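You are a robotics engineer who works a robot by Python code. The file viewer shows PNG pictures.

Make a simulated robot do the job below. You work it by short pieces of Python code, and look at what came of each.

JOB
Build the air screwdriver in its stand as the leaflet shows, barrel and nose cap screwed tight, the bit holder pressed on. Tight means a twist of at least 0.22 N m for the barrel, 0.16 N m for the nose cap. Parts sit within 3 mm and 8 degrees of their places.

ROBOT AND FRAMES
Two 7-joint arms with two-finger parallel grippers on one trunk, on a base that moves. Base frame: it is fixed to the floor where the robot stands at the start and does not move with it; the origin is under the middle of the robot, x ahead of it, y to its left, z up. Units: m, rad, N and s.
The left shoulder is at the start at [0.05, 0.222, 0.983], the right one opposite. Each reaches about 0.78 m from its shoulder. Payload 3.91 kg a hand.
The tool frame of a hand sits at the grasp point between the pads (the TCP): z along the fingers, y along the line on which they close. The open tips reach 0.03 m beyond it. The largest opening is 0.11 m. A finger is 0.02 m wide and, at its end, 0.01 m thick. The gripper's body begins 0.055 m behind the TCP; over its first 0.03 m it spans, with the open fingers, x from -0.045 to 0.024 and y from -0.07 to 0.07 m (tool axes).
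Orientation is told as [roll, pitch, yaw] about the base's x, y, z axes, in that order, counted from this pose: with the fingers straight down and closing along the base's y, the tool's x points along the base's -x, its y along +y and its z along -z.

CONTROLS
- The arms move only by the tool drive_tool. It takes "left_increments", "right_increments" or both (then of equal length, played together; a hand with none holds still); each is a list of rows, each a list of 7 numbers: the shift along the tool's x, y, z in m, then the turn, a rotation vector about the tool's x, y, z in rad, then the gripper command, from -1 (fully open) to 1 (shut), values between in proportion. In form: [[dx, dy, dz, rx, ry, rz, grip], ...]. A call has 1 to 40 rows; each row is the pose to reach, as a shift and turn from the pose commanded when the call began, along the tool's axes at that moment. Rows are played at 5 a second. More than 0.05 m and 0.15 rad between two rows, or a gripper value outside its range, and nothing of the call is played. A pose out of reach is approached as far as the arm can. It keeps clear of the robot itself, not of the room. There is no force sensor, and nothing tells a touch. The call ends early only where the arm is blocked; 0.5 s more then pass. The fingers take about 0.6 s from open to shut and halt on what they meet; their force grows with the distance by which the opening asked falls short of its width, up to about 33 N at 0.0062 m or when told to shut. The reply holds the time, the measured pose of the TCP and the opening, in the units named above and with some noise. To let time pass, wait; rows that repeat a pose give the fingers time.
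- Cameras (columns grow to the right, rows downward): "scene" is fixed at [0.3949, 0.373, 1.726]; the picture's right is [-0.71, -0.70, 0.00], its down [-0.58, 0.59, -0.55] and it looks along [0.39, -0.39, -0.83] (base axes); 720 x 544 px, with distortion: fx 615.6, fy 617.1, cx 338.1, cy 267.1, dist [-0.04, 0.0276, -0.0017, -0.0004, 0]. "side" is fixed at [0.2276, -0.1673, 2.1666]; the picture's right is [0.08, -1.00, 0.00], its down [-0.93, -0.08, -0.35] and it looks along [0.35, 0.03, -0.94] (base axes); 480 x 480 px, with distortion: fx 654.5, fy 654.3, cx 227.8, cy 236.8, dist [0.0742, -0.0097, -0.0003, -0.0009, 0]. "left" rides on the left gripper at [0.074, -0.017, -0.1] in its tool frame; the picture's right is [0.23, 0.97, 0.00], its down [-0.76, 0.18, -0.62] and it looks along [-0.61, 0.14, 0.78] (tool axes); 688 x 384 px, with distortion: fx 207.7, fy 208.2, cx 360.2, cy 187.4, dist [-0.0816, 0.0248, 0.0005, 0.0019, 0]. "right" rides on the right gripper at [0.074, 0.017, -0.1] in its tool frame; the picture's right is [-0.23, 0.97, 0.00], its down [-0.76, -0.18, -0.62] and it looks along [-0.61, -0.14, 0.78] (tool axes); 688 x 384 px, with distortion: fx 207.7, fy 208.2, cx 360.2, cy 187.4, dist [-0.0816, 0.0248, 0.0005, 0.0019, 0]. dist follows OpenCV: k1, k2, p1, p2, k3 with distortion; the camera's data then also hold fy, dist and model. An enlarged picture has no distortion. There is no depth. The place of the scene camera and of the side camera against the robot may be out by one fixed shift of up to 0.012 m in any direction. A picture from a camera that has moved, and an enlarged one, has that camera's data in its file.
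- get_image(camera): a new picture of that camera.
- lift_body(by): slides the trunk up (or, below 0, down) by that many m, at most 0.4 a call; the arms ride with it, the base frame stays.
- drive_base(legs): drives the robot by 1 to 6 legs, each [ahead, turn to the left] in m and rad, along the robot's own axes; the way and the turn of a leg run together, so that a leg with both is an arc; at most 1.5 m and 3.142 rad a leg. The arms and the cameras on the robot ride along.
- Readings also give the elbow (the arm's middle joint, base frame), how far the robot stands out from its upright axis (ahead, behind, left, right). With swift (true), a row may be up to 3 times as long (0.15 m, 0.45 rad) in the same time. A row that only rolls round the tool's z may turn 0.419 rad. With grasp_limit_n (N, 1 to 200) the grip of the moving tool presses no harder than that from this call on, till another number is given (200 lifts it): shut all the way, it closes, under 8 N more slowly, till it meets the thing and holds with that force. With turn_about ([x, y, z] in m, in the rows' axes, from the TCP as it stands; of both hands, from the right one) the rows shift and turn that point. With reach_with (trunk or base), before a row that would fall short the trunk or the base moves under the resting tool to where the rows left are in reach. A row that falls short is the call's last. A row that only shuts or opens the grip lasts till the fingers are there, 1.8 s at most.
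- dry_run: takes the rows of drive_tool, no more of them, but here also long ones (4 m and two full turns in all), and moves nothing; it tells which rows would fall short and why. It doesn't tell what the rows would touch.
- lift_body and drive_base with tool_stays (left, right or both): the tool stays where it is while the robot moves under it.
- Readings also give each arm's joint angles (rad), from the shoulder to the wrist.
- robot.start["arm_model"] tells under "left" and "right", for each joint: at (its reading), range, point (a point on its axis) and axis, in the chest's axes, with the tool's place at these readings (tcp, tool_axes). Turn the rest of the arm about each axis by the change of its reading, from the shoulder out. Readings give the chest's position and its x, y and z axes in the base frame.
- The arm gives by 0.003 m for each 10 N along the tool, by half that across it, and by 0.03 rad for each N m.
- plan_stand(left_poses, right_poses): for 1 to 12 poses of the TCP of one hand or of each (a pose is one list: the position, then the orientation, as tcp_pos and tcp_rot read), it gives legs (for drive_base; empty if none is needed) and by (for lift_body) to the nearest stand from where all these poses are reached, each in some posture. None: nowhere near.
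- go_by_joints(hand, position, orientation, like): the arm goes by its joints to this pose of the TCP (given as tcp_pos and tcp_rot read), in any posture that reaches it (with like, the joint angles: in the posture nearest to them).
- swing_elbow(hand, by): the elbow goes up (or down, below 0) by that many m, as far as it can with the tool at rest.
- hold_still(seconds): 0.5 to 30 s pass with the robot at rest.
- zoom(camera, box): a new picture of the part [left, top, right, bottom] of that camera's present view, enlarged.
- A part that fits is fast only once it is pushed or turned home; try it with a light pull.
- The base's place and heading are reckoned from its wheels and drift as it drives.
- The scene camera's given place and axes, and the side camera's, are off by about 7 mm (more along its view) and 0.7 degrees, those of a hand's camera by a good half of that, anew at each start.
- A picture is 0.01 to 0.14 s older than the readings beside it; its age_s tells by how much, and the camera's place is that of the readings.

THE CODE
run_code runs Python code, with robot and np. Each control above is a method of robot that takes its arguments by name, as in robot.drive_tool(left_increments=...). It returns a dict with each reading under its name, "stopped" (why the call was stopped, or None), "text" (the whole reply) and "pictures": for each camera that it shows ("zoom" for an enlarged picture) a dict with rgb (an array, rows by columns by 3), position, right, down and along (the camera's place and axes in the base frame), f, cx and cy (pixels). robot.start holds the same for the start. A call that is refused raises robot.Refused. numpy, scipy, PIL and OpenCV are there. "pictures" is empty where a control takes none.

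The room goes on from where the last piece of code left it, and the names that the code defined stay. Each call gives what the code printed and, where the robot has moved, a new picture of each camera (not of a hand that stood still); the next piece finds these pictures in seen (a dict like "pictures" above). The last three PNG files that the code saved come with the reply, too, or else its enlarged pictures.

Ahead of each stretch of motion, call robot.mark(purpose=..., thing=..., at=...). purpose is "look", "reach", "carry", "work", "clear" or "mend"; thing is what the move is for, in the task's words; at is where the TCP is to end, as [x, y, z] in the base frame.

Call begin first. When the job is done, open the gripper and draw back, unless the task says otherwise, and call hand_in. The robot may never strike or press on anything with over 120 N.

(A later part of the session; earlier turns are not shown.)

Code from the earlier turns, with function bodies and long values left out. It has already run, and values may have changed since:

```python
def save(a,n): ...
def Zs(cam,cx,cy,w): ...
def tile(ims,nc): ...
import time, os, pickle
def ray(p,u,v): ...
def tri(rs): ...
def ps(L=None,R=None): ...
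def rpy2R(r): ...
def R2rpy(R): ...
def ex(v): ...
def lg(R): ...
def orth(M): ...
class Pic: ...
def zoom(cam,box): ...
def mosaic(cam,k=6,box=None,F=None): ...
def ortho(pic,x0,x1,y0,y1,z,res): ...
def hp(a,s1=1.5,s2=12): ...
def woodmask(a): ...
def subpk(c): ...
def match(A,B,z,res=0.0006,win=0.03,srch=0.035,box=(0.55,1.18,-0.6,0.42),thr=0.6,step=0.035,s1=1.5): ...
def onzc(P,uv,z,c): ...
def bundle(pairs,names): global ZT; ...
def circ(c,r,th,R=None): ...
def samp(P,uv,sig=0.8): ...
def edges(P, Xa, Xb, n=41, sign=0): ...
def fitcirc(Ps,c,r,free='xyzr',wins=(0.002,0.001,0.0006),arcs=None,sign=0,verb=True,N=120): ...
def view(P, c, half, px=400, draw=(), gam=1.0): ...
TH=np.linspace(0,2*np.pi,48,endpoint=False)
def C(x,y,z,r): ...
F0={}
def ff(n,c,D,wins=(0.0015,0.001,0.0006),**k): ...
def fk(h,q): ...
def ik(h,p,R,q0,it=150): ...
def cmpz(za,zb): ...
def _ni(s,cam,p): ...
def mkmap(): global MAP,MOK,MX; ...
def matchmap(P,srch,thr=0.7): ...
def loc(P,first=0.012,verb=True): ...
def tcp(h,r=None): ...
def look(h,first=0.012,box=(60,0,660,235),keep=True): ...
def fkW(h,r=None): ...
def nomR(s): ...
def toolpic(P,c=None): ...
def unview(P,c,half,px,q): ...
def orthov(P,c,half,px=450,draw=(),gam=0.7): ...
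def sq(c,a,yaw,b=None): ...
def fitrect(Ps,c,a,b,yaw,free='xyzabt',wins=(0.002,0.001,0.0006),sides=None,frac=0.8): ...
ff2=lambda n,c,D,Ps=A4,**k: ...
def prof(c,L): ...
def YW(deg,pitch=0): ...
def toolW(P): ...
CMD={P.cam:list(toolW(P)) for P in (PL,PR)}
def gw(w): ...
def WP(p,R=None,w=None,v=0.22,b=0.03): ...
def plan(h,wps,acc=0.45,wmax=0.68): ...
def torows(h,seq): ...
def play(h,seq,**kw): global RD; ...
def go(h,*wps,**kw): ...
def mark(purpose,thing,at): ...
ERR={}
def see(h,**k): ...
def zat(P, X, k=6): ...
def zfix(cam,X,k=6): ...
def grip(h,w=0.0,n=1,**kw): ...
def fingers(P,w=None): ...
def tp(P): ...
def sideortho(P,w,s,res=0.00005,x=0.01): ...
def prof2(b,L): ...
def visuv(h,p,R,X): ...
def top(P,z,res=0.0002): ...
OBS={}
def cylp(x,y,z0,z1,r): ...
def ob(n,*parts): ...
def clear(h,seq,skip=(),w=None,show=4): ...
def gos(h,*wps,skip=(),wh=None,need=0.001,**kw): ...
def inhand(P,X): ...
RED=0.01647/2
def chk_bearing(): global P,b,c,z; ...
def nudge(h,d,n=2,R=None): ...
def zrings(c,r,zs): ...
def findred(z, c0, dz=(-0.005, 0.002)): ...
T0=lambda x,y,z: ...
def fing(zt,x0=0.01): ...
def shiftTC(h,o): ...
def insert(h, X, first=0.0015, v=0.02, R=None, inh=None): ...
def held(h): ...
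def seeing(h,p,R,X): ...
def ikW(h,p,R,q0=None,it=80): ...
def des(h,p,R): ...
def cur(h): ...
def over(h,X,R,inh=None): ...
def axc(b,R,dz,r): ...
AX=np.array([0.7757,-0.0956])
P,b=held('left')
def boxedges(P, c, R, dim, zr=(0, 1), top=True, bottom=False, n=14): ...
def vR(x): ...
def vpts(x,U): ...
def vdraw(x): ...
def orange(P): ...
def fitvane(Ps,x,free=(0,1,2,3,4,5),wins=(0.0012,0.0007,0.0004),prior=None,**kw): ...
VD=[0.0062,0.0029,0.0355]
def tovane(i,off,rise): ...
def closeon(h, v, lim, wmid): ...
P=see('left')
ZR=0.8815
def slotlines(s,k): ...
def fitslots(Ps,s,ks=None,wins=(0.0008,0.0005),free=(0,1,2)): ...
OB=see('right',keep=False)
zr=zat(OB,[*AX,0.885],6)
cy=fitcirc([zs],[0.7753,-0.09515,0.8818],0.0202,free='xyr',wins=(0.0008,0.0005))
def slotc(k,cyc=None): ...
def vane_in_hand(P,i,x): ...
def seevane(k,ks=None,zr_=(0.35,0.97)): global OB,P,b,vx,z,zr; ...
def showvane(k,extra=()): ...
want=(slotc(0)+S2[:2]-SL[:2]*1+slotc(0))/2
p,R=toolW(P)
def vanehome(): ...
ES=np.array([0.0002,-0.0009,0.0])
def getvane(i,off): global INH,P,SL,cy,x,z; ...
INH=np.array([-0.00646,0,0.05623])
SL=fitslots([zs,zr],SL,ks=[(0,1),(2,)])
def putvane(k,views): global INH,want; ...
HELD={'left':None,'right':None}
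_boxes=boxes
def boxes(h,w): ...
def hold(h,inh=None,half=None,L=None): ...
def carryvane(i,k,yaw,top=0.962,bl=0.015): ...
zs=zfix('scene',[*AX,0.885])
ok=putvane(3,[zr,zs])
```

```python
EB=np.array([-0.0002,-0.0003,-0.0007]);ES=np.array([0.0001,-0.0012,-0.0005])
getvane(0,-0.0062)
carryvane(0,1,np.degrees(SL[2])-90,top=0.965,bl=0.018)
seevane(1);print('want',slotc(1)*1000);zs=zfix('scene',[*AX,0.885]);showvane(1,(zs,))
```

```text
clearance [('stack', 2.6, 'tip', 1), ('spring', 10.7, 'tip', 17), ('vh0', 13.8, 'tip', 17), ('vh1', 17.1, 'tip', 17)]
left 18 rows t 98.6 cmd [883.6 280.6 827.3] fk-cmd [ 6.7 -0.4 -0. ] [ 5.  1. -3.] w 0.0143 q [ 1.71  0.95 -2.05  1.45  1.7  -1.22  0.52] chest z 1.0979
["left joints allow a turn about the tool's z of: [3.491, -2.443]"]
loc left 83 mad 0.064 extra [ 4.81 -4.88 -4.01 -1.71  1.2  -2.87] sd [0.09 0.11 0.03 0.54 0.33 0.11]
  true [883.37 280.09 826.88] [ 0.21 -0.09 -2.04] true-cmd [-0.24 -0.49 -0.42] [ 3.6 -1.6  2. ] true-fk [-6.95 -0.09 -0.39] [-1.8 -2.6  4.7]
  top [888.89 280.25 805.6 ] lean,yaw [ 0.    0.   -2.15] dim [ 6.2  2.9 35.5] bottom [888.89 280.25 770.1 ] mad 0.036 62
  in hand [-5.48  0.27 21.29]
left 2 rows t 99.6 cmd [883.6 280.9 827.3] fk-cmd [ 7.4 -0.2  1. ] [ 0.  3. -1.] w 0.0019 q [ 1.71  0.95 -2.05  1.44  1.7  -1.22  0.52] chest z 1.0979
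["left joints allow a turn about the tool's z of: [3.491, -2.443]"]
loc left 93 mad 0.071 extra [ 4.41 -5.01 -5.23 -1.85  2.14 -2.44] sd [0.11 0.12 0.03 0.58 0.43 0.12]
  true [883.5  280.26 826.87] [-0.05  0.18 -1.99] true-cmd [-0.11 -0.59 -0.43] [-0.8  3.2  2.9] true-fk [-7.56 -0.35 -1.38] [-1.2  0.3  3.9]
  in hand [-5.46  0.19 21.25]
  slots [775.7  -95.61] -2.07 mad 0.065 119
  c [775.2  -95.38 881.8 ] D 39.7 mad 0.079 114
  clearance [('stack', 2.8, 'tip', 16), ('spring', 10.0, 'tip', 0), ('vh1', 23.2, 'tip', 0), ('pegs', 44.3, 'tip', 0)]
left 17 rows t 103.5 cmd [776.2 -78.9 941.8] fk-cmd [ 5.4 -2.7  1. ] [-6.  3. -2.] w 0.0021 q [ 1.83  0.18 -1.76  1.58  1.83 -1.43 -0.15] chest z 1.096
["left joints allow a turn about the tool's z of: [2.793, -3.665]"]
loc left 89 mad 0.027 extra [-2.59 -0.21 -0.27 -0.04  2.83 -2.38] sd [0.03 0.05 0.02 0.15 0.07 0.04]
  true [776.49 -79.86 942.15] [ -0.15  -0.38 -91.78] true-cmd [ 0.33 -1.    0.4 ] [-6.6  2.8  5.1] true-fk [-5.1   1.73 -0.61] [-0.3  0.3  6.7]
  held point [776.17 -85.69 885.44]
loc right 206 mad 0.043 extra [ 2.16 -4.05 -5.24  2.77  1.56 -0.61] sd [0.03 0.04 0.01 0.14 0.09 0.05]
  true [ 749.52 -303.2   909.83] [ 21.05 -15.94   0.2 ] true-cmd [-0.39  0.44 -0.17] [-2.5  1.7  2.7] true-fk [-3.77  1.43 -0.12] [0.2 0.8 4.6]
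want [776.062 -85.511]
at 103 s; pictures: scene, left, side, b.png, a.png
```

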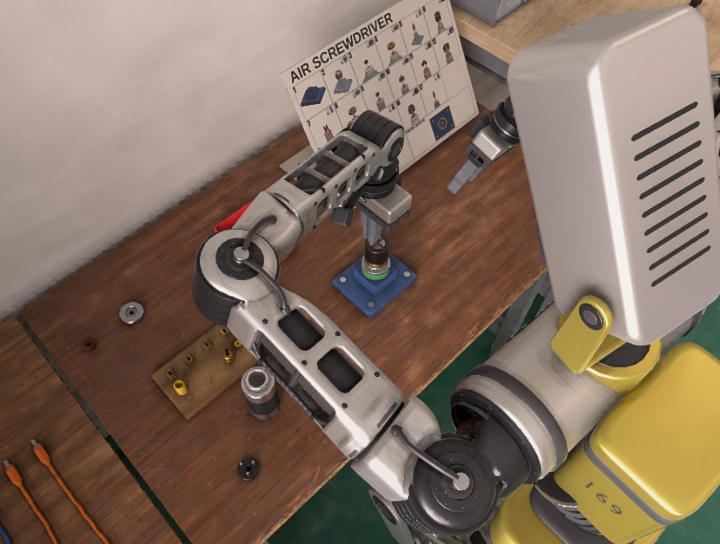

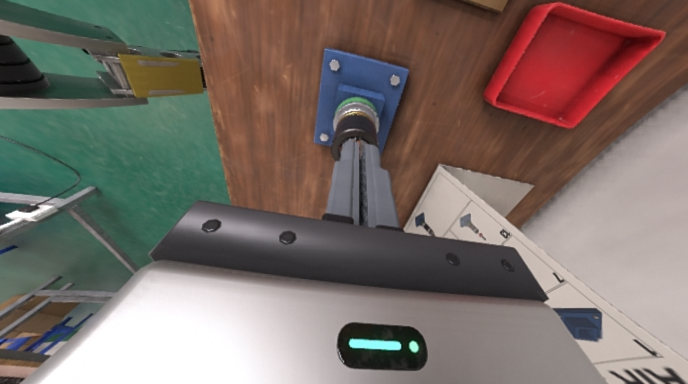

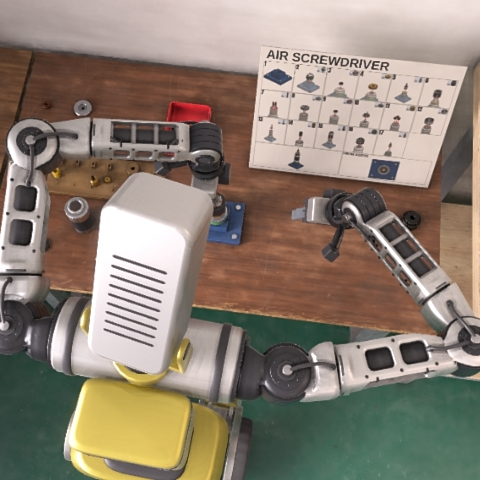

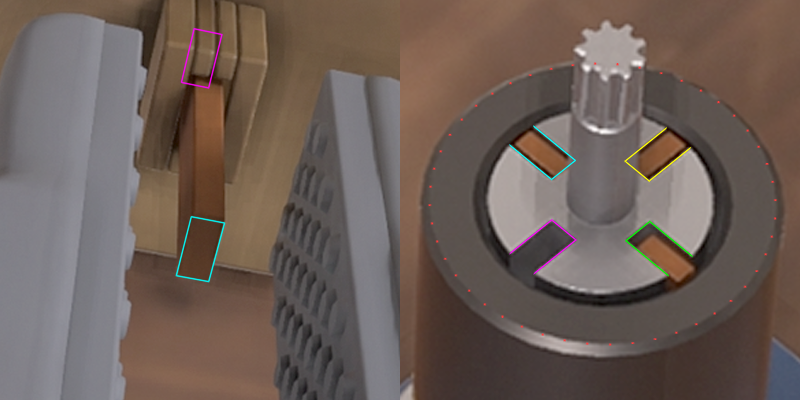

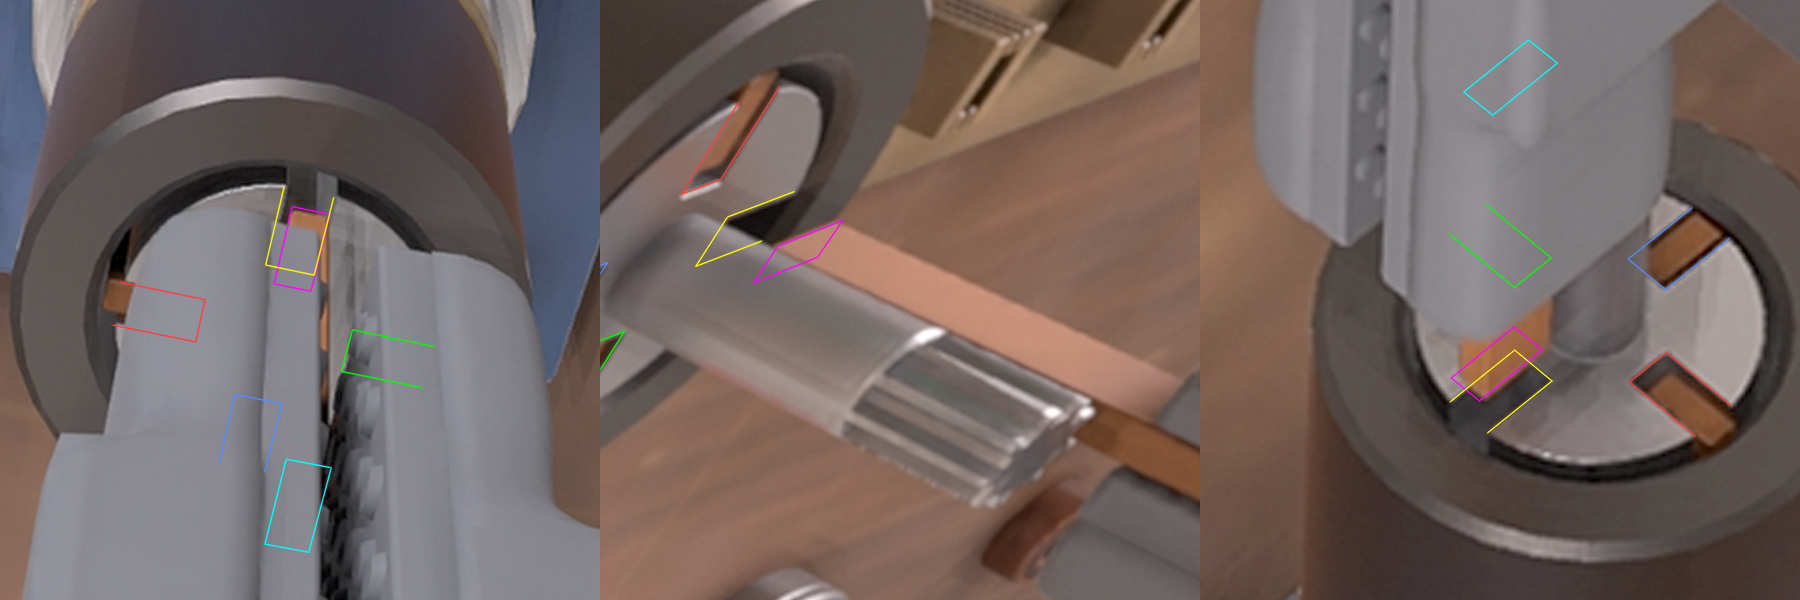

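```python
b=b+[0,-0.0004,0];vx[1]-=0.0004
zs.vk=dict(zr=(0.9,0.98),top=False,bottom=True)
ok=putvane(1,[zs]);print(ok)
if ok:
    os.replace('a.png','c.png');vanehome()
```

```text
top [776.25 -85.71 920.91] lean,yaw [ -0.37   1.16 -91.78] dim [ 6.6  2.9 35.5] bottom [775.53 -85.94 885.42] mad 0.041 64
want [776.162 -85.461]
left 4 rows t 104.6 cmd [776.5 -78.3 935.3] fk-cmd [ 5.4 -1.8  0. ] [-4.  3.  1.] w 0.0021 q [ 1.81  0.19 -1.77  1.58  1.81 -1.42 -0.15] chest z 1.0959
["left joints allow a turn about the tool's z of: [2.793, -3.665]"]
loc left 88 mad 0.029 extra [-2.7  -0.52  0.44  0.09  0.41 -0.78] sd [0.03 0.05 0.02 0.16 0.07 0.04]
  true [776.43 -79.07 935.31] [ -0.2   -0.32 -91.78] true-cmd [-0.04 -0.76 -0.01] [-5.4  3.7  5.1] true-fk [-5.44  1.06 -0.01] [-1.2  0.4  4.5]
  held point [775.74 -85.16 878.58]
loc right 204 mad 0.041 extra [ 2.09 -4.13 -5.29  2.58  1.66 -0.58] sd [0.03 0.04 0.01 0.12 0.09 0.05]
  true [ 749.43 -303.34  909.7 ] [ 21.06 -15.95   0.19] true-cmd [-0.48  0.3  -0.3 ] [-2.4  1.7  2.6] true-fk [-3.86  1.37 -0.12] [0.3 0.7 4.5]
True
left 4 rows t 105.8 cmd [776.5 -78.3 913.6] fk-cmd [ 7.2 -1.   0.6] [-6.  2.  1.] w 0.0021 q [ 1.79  0.18 -1.81  1.59  1.79 -1.37 -0.14] chest z 1.0955
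["left joints allow a turn about the tool's z of: [2.793, -3.665]"]
left 1 rows t 106.4 cmd [776.5 -78.3 913.6] fk-cmd [ 6.6 -1.   0.5] [-5.  3. -1.] w 0.0102 q [ 1.79  0.18 -1.81  1.59  1.79 -1.37 -0.14] chest z 1.0955
["left joints allow a turn about the tool's z of: [2.793, -3.665]"]
at 106 s; pictures: scene, left, side, c.png, a.png
```

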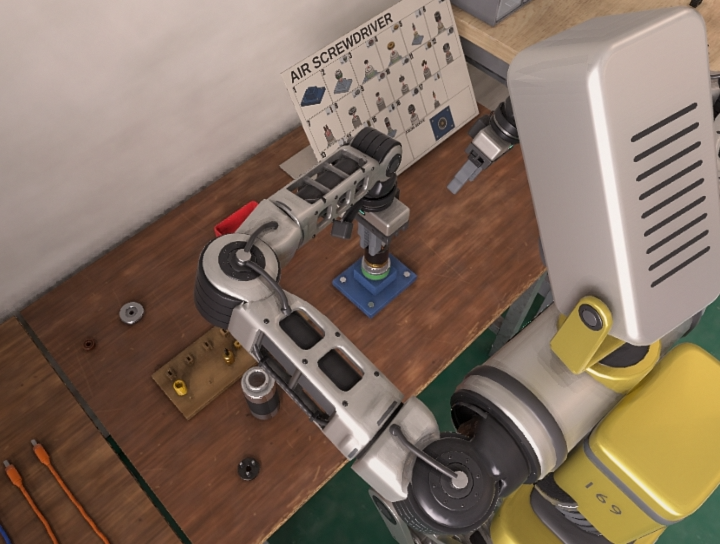

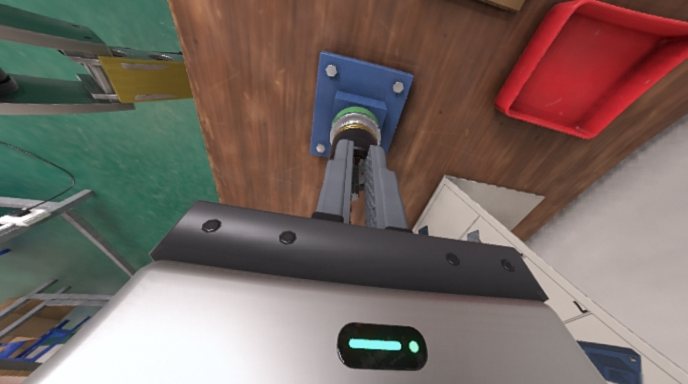

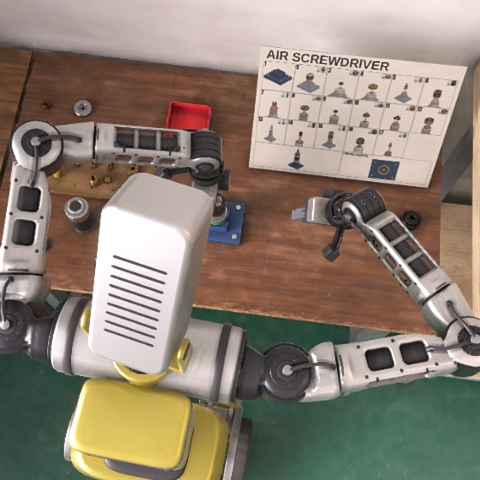

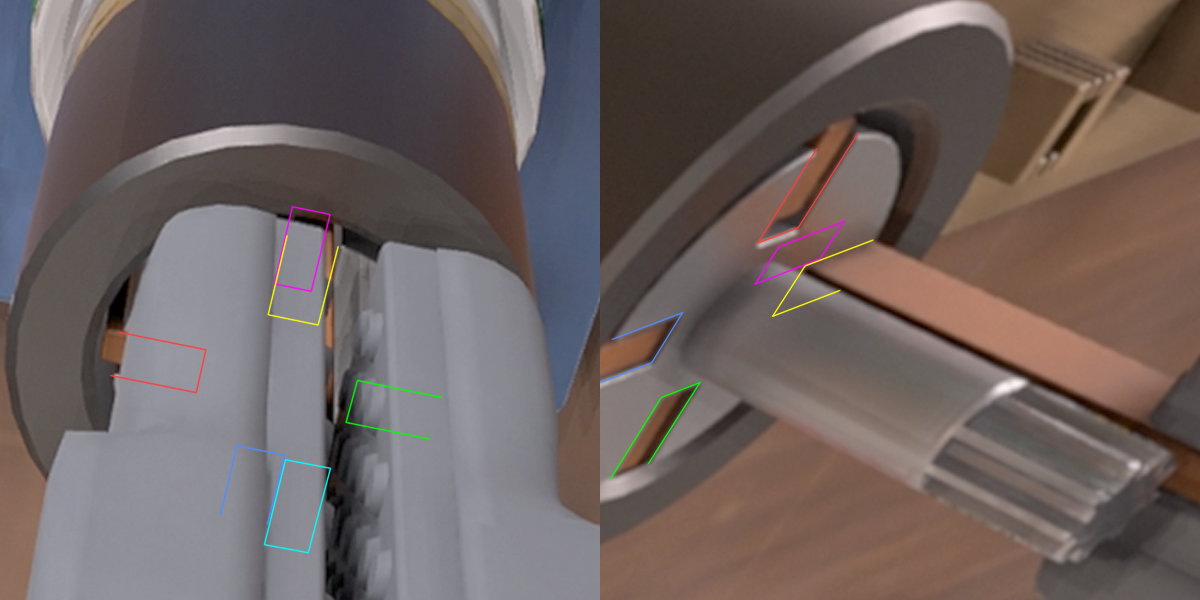

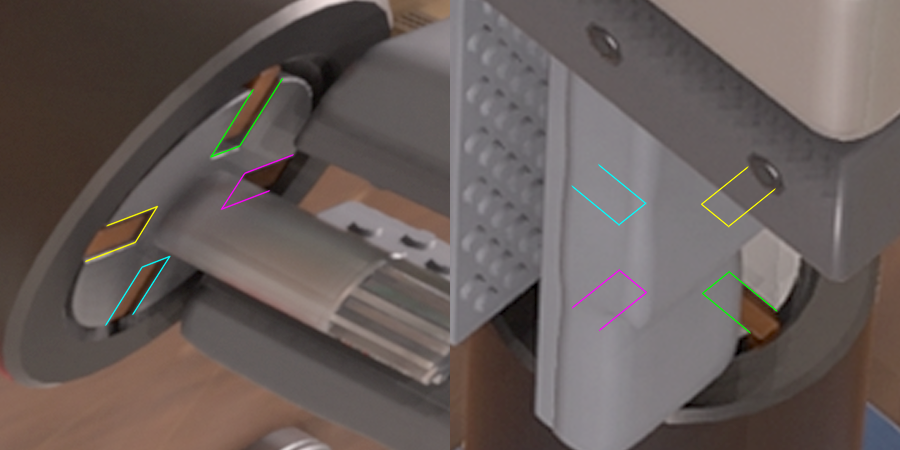

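```python
x=F0['front']
for pit in(0,-0.15,-0.22,-0.3,-0.38):
    R=YW(3,pit);o=[]
    for zz in(0.765,0.80):
        q,e,mg,el=ikW('left',np.array([x[0],x[1],zz])-R[:,2]*0.03,R,[1.4,0.7,-1.7,1.0,1.5,-1.2,0.3],120);o.append((round(e,4),q.round(2).tolist()))
    q,e,mg,el=ikW('left',np.array([*AX,0.92])-R[:,2]*0.03,R,[1.8,0.1,-1.8,1.5,1.8,-1.3,1.3],120)
    print(pit,o,round(e,4),q.round(2))
R=YW(3,-0.28);tgt=np.array([x[0],x[1],0.765])-R[:,2]*0.03
print(robot.dry_run(left_increments=torows('left',[(CMD['left'][0]+[0,0,0.05],CMD['left'][1],0),(tgt+[0,0,0.04],R,0),(tgt,R,0)]))['text'])
save(np.zeros((8,8,3),np.uint8),'a.png')
```

```text
0 [(np.float64(0.0265), [1.38, 0.31, -1.59, 0.23, 1.6, -1.36, 0.08]), (np.float64(0.0214), [1.44, 0.31, -1.58, 0.23, 1.59, -1.43, 0.08])] 0.0 [ 1.83  0.13 -1.74  1.53  1.84 -1.46  1.52]
-0.15 [(np.float64(0.0), [1.35, 0.37, -1.45, 0.36, 1.44, -1.25, 0.14]), (np.float64(0.0), [1.41, 0.44, -1.48, 0.49, 1.45, -1.31, 0.21])] 0.0 [ 1.87  0.13 -1.76  1.65  1.71 -1.42  1.64]
-0.22 [(np.float64(0.0), [1.33, 0.51, -1.47, 0.63, 1.4, -1.18, 0.29]), (np.float64(0.0), [1.4, 0.55, -1.49, 0.71, 1.41, -1.24, 0.33])] 0.0 [ 1.88  0.13 -1.77  1.7   1.64 -1.41  1.71]
-0.3 [(np.float64(0.0), [1.31, 0.6, -1.48, 0.82, 1.33, -1.11, 0.41]), (np.float64(0.0), [1.38, 0.63, -1.49, 0.88, 1.35, -1.17, 0.43])] 0.0 [ 1.9   0.12 -1.78  1.75  1.57 -1.41  1.78]
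-0.38 [(np.float64(0.0), [1.29, 0.67, -1.48, 0.95, 1.25, -1.04, 0.51]), (np.float64(0.0), [1.36, 0.7, -1.49, 1.01, 1.27, -1.1, 0.52])] 0.0 [ 1.91  0.1  -1.8   1.8   1.49 -1.41  1.86]
every row is in reach
at 106 s; pictures: scene, side, a.png
```

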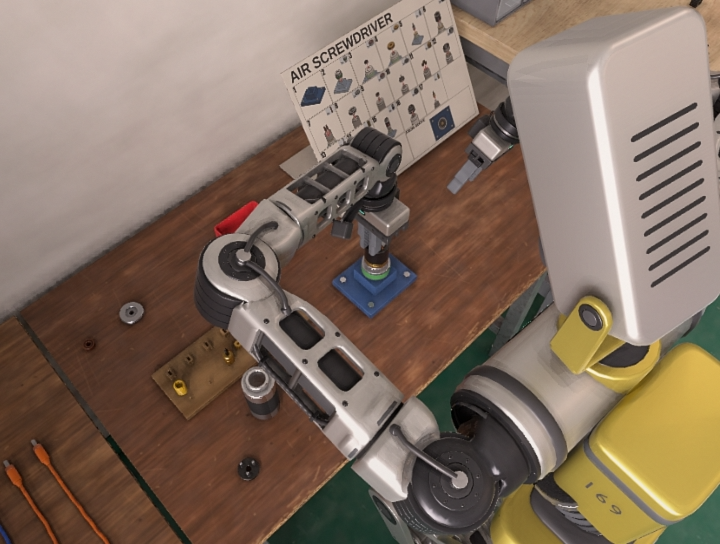

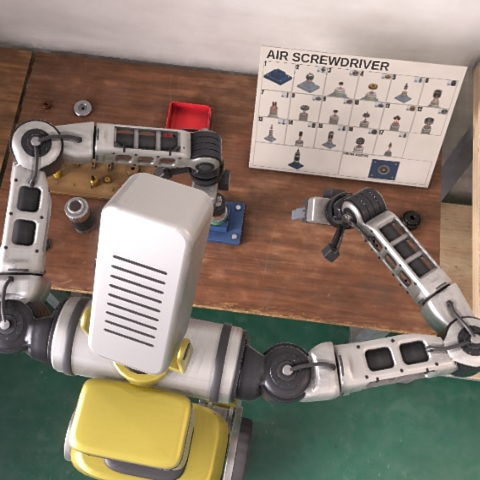

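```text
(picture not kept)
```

```python
RF=YW(3,-0.24);GP=np.array([0.002,0,0.03])
tgt=np.array([x[0],x[1],0.785])-RF@GP;c0=CMD['left'][0]
mark('reach','steel front plate',tgt)
gos('left',WP([c0[0],c0[1],0.965],v=0.2,b=0.018),WP([tgt[0]-0.006,tgt[1]-0.006,0.88],RF,0.058,b=0.05),WP(tgt,v=0.15))
P=see('left');z=zat(P,x[:3],4)
c=fitcirc([z],[x[0],x[1],0.7699],0.0202,free='xyr',wins=(0.001,0.0005))
c1=fitcirc([z],[x[0],x[1],0.7699],0.0113,free='xyr',wins=(0.0008,0.0005))
zs=zfix('scene',[*AX,0.885]);zr=zat(OB,[*AX,0.895],5)
SL=fitslots([zs],SL);cy=fitcirc([zs],cy[:3],cy[3],free='xy',wins=(0.0008,0.0005))
dr=[slotlines(SL,k) for k in range(4)]+[C(*cy),C(*SL[:2],0.9102,0.004)]
save(tile([view(z,c[:3],0.035,500,[C(*c),C(*c1)]+fingers(P),0.7)]+[view(Q,[*AX,0.892],0.028,500,dr,0.7) for Q in(zs,zr)],3),'a.png')
```

```text
clearance [('stack', 4.2, 'tip', 0), ('front', 15.5, 'tip', 17), ('rusty', 41.4, 'tip', 17), ('bin', 92.8, 'tip', 9)]
left 18 rows t 110.5 cmd [1034.   256.3  814.6] fk-cmd [ 7.5 -1.8 -1.4] [-2.  2. -7.] w 0.0574 q [ 1.5   0.51 -1.92  0.65  1.77 -1.07  0.3 ] chest z 1.0961
["left joints allow a turn about the tool's z of: [3.316, -2.618]"]
loc left 200 mad 0.066 extra [ 5.6  -2.82 -5.71 -0.84  3.04 -1.74] sd [0.03 0.03 0.02 0.13 0.13 0.05]
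  true [1033.77  255.91  812.71] [ -0.16 -13.61   3.04] true-cmd [-0.22 -0.42 -1.91] [-2.8  2.2  0. ] true-fk [-7.67  1.41 -0.52] [-0.9  0.5  6.7]
  c [1039.24  256.5   769.9 ] D 40.22 mad 0.049 91
  c [1039.22  256.52  769.9 ] D 22.65 mad 0.048 105
  slots [775.68 -95.59] -1.99 mad 0.075 118
  c [775.21 -95.38 881.8 ] D 39.7 mad 0.083 112
at 110 s; pictures: scene, left, side, a.png
```

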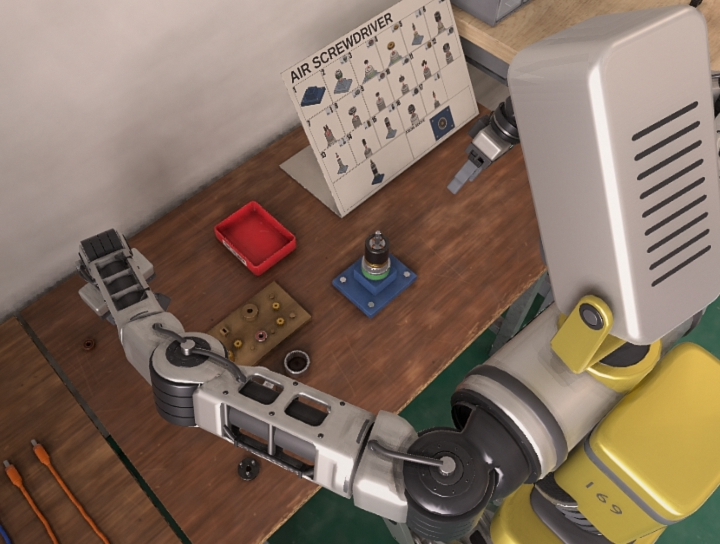

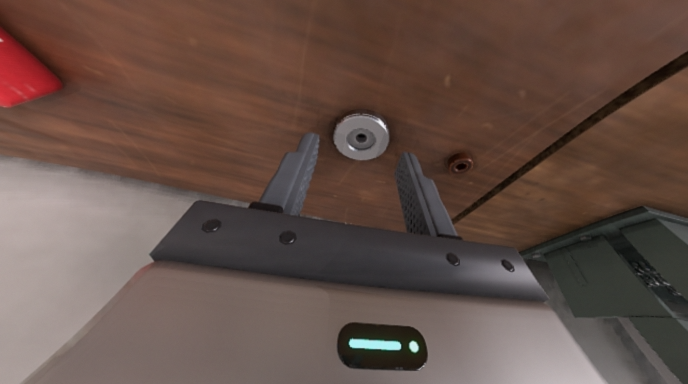

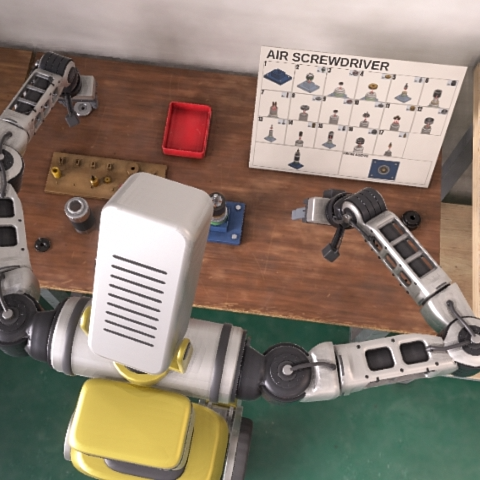

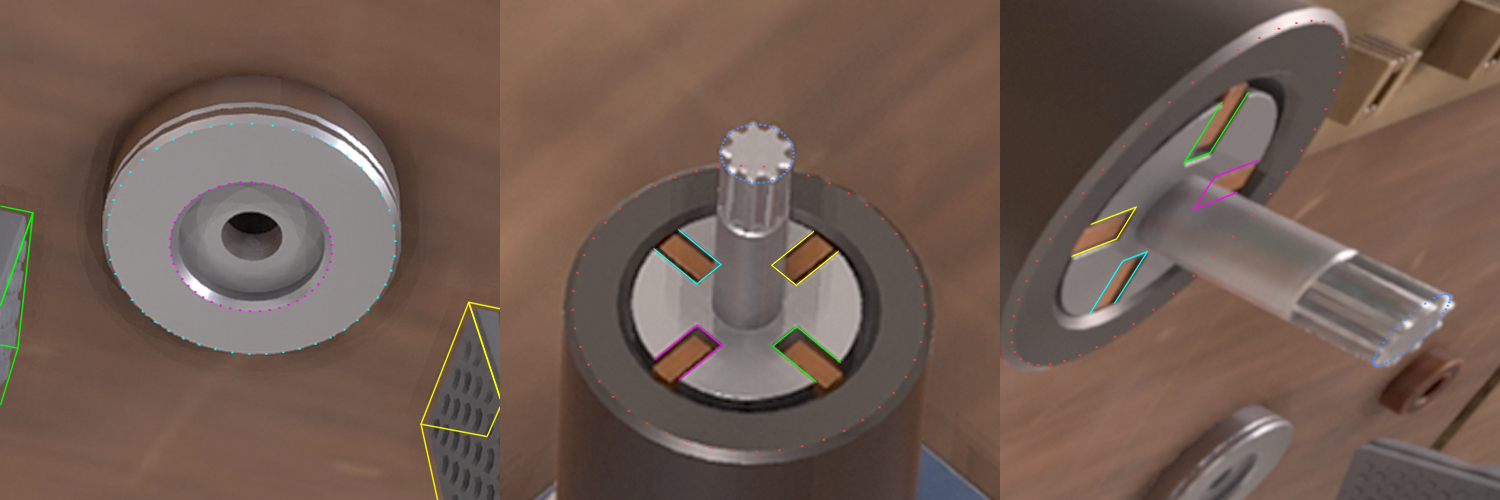

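```python
p1,R1=des('left',np.array([c[0],c[1],0.7635])-RF@GP,RF)
go('left',WP(p1,v=0.07))
grip('left',0,grasp_limit_n=20)
P=see('left');z=zat(P,c[:3],4)
c=fitcirc([z],c[:3],0.02011,free='xy',wins=(0.001,0.0005),arcs=(115,240,-60,60));c1=fitcirc([z],c[:3],0.01132,free='xy',wins=(0.0008,0.0005))
INH=inhand(P,c[:3]-[0,0,0.0099]);UP=toolW(P)[1].T@[0,0,1.]
assert abs(INH[1])<0.001 and 0.04<P.w<0.043
AX=np.array([0.77575,-0.09555]);ZP=0.9103
ERR['left']=(ES,np.zeros(3));RF2=YW(-5,-0.24)
p1,R1=over('left',[*AX,ZP+0.004],RF2);c0=CMD['left'][0]
mark('carry','steel front plate',p1-[0,0,0.032]);OBS.pop('front');hold('left',INH,(0.021,0.021),0.01)
gos('left',WP(c0+[-0.012,-0.006,0.16],v=0.22,b=0.12),WP(p1+[0,0,0.02],R1,b=0.018),WP(p1,v=0.07),wh=0.042,need=-0.004);hold('left')
def seeheld(k=4,kr=5,dz=0.005):
    global P,b,p,R,OB,z,zr,zs
    P,b=held('left');p,R=toolW(P);OB=see('right',keep=False)
    z=zat(P,b+[0,0,dz],k);zr=zat(OB,b+[0,0,dz],kr);zs=zfix('scene',b+[0,0,dz])
def hc(dz,r):
    n=R@UP;a=np.cross(n,[0,1,0]);a/=np.linalg.norm(a);return circ(b+n*dz,r,TH,np.column_stack([a,np.cross(n,a),n]))
seeheld()
c=fitcirc([z],b+[0,0,0.0099],0.02011,free='xy',wins=(0.001,0.0005),arcs=(115,240,-60,60));print('tilt',R@UP)
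dr=[hc(0.0099,0.02011),hc(0.0099,0.01132),hc(0.0007,0.0208),C(*AX,ZP,0.004),C(*cy)]
save(tile([view(Q,b,0.033,550,dr,0.7) for Q in(z,zr,zs)],3),'a.png')
```

```text
left 3 rows t 111.3 cmd [1034.3  256.6  795. ] fk-cmd [ 7.1 -0.9 -1.1] [-2.  3. -4.] w 0.0574 q [ 1.46  0.48 -1.9   0.6   1.77 -1.04  0.27] chest z 1.0961
["left joints allow a turn about the tool's z of: [3.142, -2.793]"]
left 1 rows t 112.3 cmd [1034.3  256.6  795. ] fk-cmd [ 7.3 -1.7 -1.2] [-3.  1. -5.] w 0.0414 q [ 1.46  0.48 -1.9   0.6   1.77 -1.04  0.27] chest z 1.0961
["left joints allow a turn about the tool's z of: [3.142, -2.793]"]
loc left 162 mad 0.072 extra [ 5.51 -3.68 -4.13 -1.18  3.97 -1.27] sd [0.04 0.04 0.02 0.22 0.16 0.07]
  true [1033.84  256.19  793.53] [ -0.07 -13.64   2.98] true-cmd [-0.44 -0.46 -1.49] [-1.3  1.9 -0.7] true-fk [-7.7   1.26 -0.34] [1.4 0.7 4.8]
  c [1039.21  256.39  769.9 ] D 40.22 mad 0.056 103
  c [1039.18  256.44  769.9 ] D 22.64 mad 0.044 97
  in hand [ 2.69 -0.03 33.85]
  clearance [('stack', 3.3, 'held', 15), ('rusty', 45.8, 'tip', 0), ('vh1', 77.3, 'cam', 0), ('vh2', 78.3, 'cam', 0)]
left 16 rows t 116.0 cmd [770.2 -93.8 948.3] fk-cmd [ 3.8 -1.8  0.4] [ 4.  2. -1.] w 0.0414 q [ 1.94  0.13 -1.84  1.73  1.66 -1.31  1.58] chest z 1.0985
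["left joints allow a turn about the tool's z of: [4.538, -1.396]"]
loc left 225 mad 0.029 extra [ 4.47 -3.05 -3.57 -0.67  3.64  0.01] sd [0.02 0.02 0.01 0.04 0.04 0.02]
  true [769.47 -95.2  948.19] [  0.16 -13.7   -4.77] true-cmd [-0.76 -1.36 -0.14] [2.7 0.7 4.6] true-fk [-4.52  0.47 -0.49] [-1.5 -1.   5.2]
  held point [774.87 -95.59 914.66]
loc right 204 mad 0.038 extra [ 2.05 -4.   -5.22  2.78  1.72 -0.51] sd [0.03 0.04 0.01 0.12 0.08 0.05]
  true [ 749.54 -303.28  909.71] [ 21.06 -15.94   0.2 ] true-cmd [-0.37  0.35 -0.29] [-2.3  1.9  2.9] true-fk [-3.58  0.29 -0.64] [1.1 3.9 1.6]
  c [774.88 -95.59 924.56] D 40.22 mad 0.064 99
tilt [-0.0013 -0.0037  1.    ]
at 116 s; pictures: scene, left, side, a.png
```

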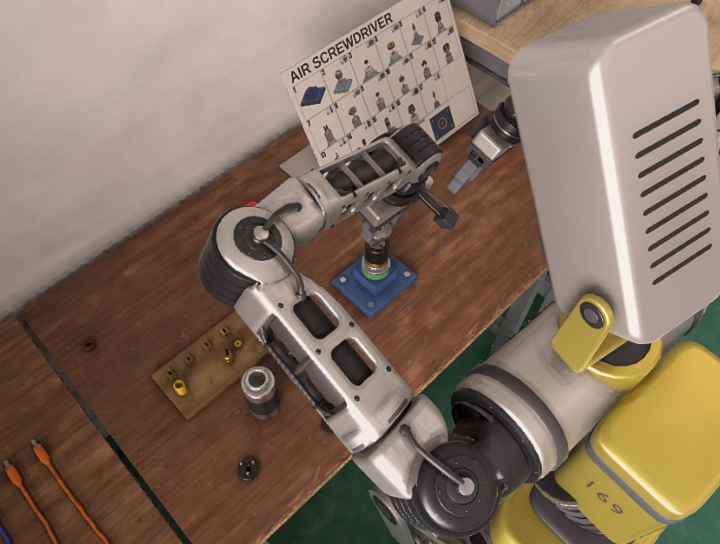

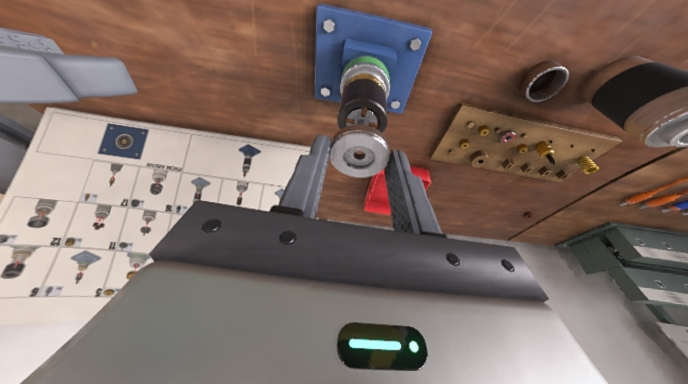

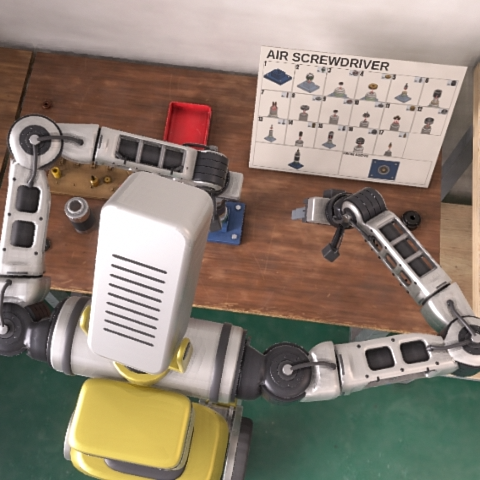

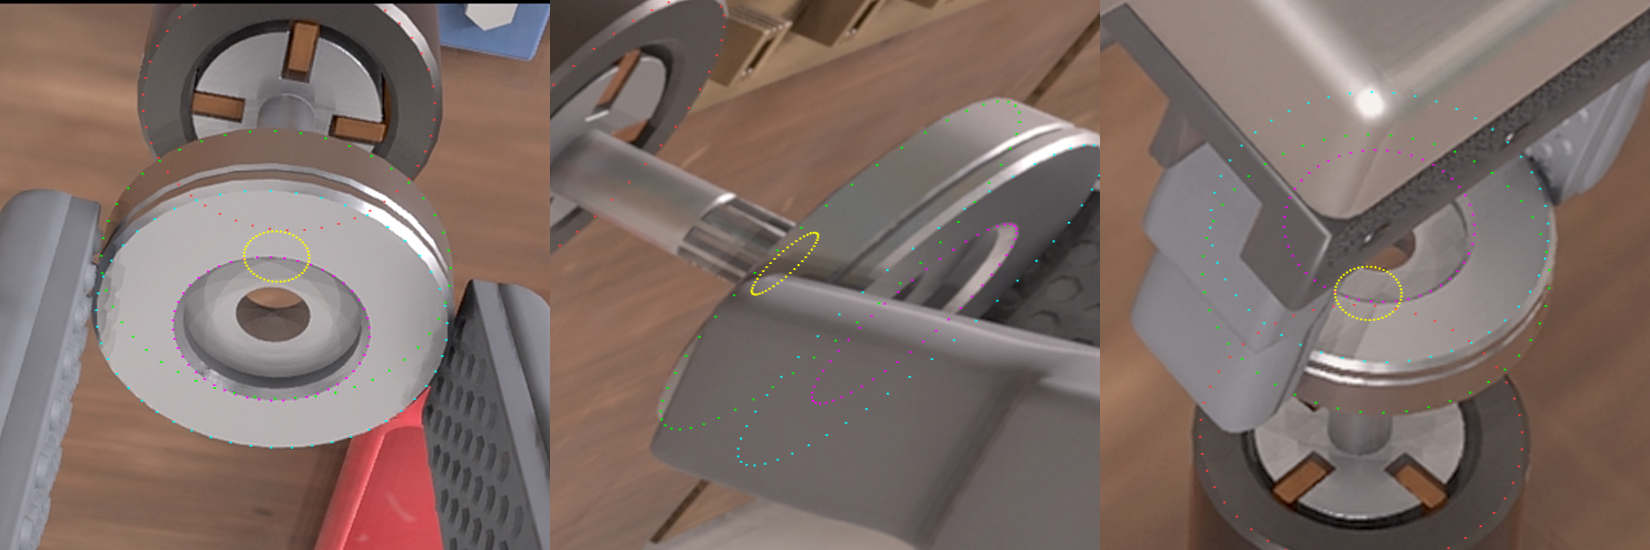

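```python
def start_on(h,X,first=0.0015,v=0.012):
    e0=ERR[h][0][2];insert(h,X,first=first,v=v);P,b=held(h);d=ERR[h][0][2]-e0;print('  held back by',round(d*1000,2));return d<0.001
def down(h,zb,v=0.04):
    p1,R1=over(h,[0,0,zb],cur(h));c0=CMD[h][0];t=np.array([c0[0],c0[1],p1[2]])
    if c0[2]-t[2]>0.012: go(h,WP(t+[0,0,0.004],v=v,b=0),WP(t,v=0.02))
    else: go(h,WP(t,v=0.02))
if start_on('left',[*AX,ZP-0.003]):
    down('left',0.8817)
    seeheld()
    save(tile([view(Q,b+[0,0,0.008],0.033,500,[hc(0.0099,0.02011),hc(0.0007,0.0208),C(*AX,ZP,0.004)],0.7) for Q in(z,zr)],2),'a.png')
```

```text
left 4 rows t 117.2 cmd [771.1 -93.8 941. ] fk-cmd [ 4.4 -1.7 -0.2] [ 4.  1. -2.] w 0.0414 q [ 1.92  0.13 -1.85  1.73  1.64 -1.3   1.58] chest z 1.0985
["left joints allow a turn about the tool's z of: [4.538, -1.396]"]
loc left 232 mad 0.031 extra [ 4.82 -2.37 -2.72 -0.45  1.01  0.26] sd [0.02 0.02 0.01 0.04 0.04 0.02]
  true [771.24 -94.96 940.72] [  0.15 -13.72  -4.79] true-cmd [ 0.11 -1.16 -0.24] [2.6 0.3 4.3] true-fk [-4.3   0.55 -0.07] [-1.  -1.2  6.7]
  held point [776.64 -95.36 907.19]
  held back by -0.11
left 5 rows t 118.4 cmd [771.1 -93.8 915.5] fk-cmd [ 4.4 -2.   0.7] [ 4. -1. -1.] w 0.0414 q [ 1.9   0.12 -1.9   1.73  1.61 -1.25  1.61] chest z 1.0967
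["left joints allow a turn about the tool's z of: [4.538, -1.396]"]
loc left 241 mad 0.039 extra [ 2.98 -2.77 -2.57  0.3   3.37 -0.39] sd [0.02 0.02 0.01 0.06 0.05 0.03]
  true [771.17 -94.97 915.63] [  0.17 -13.74  -4.79] true-cmd [ 0.05 -1.17  0.16] [2.9 0.  4.4] true-fk [-4.35  0.84 -0.55] [-0.8  0.8  5.9]
  held point [776.59 -95.36 882.11]
loc right 205 mad 0.04 extra [ 1.99 -4.14 -5.26  2.58  1.72 -0.61] sd [0.03 0.04 0.01 0.12 0.08 0.05]
  true [ 749.45 -303.32  909.74] [ 21.06 -15.96   0.19] true-cmd [-0.46  0.32 -0.26] [-2.4  1.5  2.7] true-fk [-2.54  1.32 -0.23] [1.  0.7 4.6]
at 118 s; pictures: scene, left, side, a.png
```

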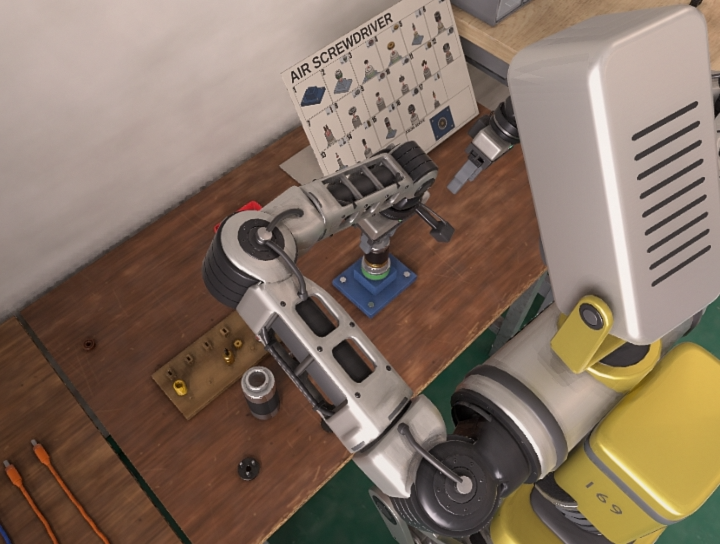

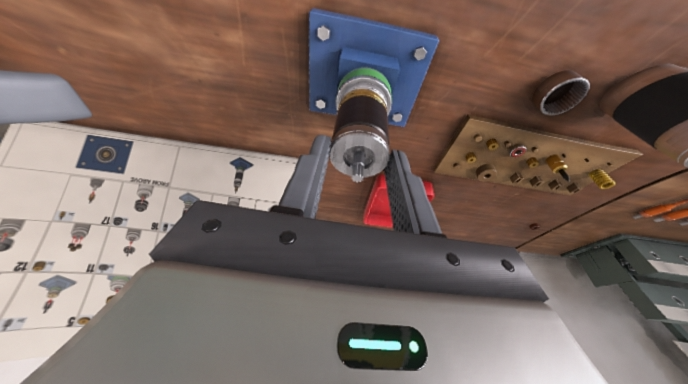

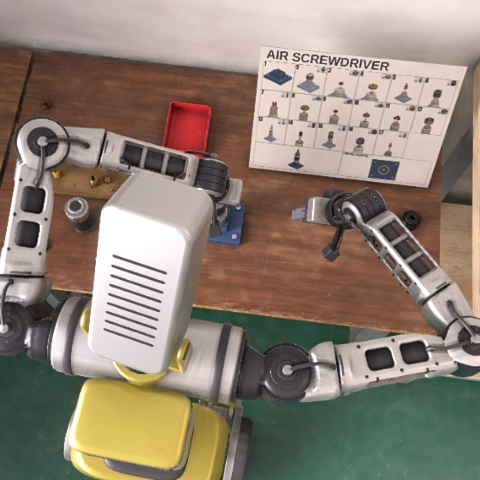

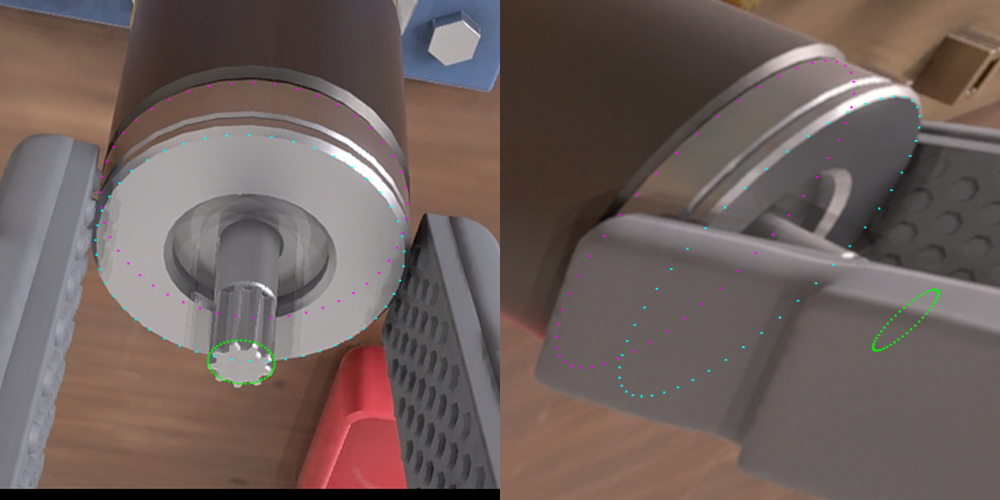

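```python
nudge('left',[-0.8,-0.1,-0.2],n=1)
mark('clear','steel front plate',[*AX,0.96])
grip('left',0.054);c0=CMD['left'][0]
ob('stack',(775.7,-95.5,760,802,38),(775.7,-95.5,802,826,25),(775.6,-95.4,826,891.8,21.3),(775.8,-95.5,891,910.5,4.1))
x=F0['b2'];RB2=YW(-78);tgt=np.array([x[0],x[1],0.7781+0.008+0.03])-EB
mark('reach','second bearing',tgt)
gos('left',WP(c0+[0,0,0.048],v=0.18,b=0.016),WP([tgt[0],tgt[1],0.93],RB2,0.028,b=0.07),WP(tgt,v=0.18))
P=see('left');z=zat(P,x[:3],6)
c=findred(z,x[:3]);c=fitcirc([z],[c[0],c[1],0.7781],RED,free='xy',wins=(0.001,0.0005))
zs=zfix('scene',[*AX,0.895]);zr=zat(OB,[*AX,0.895],5);zl=zat(P,[*AX,0.895],4)
fp=fitcirc([zs,zr],[*AX,0.8917],0.02011,free='xyz',wins=(0.001,0.0005))
dr=[C(*fp),C(*fp[:3],0.01132),C(*AX,ZP,0.004)]
save(tile([view(z,c[:3],0.035,500,[C(*c)]+fingers(P),0.7)]+[view(Q,[*AX,0.895],0.028,500,dr,0.7) for Q in(zs,zr)],3),'a.png')
```

```text
left 1 rows t 118.7 cmd [770.3 -93.9 915.3] fk-cmd [ 4.8 -1.9  0.8] [ 2.  0. -1.] w 0.0414 q [ 1.9   0.12 -1.9   1.74  1.61 -1.25  1.61] chest z 1.0967
["left joints allow a turn about the tool's z of: [4.538, -1.396]"]
left 1 rows t 119.3 cmd [770.3 -93.9 915.3] fk-cmd [ 5.1 -1.6 -0.5] [ 2. -0.  1.] w 0.0546 q [ 1.9   0.12 -1.9   1.74  1.6  -1.25  1.61] chest z 1.0966
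["left joints allow a turn about the tool's z of: [4.538, -1.396]"]
  clearance [('stack', 4.7, 'tip', 0), ('b2', 9.1, 'tip', 16), ('pegs', 12.5, 'tip', 16), ('g1', 17.4, 'tip', 16)]
left 17 rows t 123.2 cmd [834.5 128.6 816.8] fk-cmd [ 6.6 -0.3  0.7] [-1.  5. -6.] w 0.0275 q [ 1.64  0.72 -1.96  1.7   1.58 -1.22 -0.3 ] chest z 1.0994
["left joints allow a turn about the tool's z of: [2.618, -3.316]"]
loc left 213 mad 0.063 extra [-3.63 -0.09 -1.06  1.26  2.67 -1.43] sd [0.03 0.03 0.01 0.15 0.07 0.04]
  true [834.42 127.74 816.22] [ -0.34   0.   -78.03] true-cmd [-0.09 -0.82 -0.58] [-1.2  5.9 -0.6] true-fk [-6.65 -0.53 -1.27] [-0.5  1.1  4.9]
  c [834.48 128.25 777.93] D 16.47 mad 0.036 120
  c [834.45 128.33 778.1 ] D 16.47 mad 0.032 120
  c [776.31 -95.34 891.96] D 40.22 mad 0.119 201
at 123 s; pictures: scene, left, side, a.png
```

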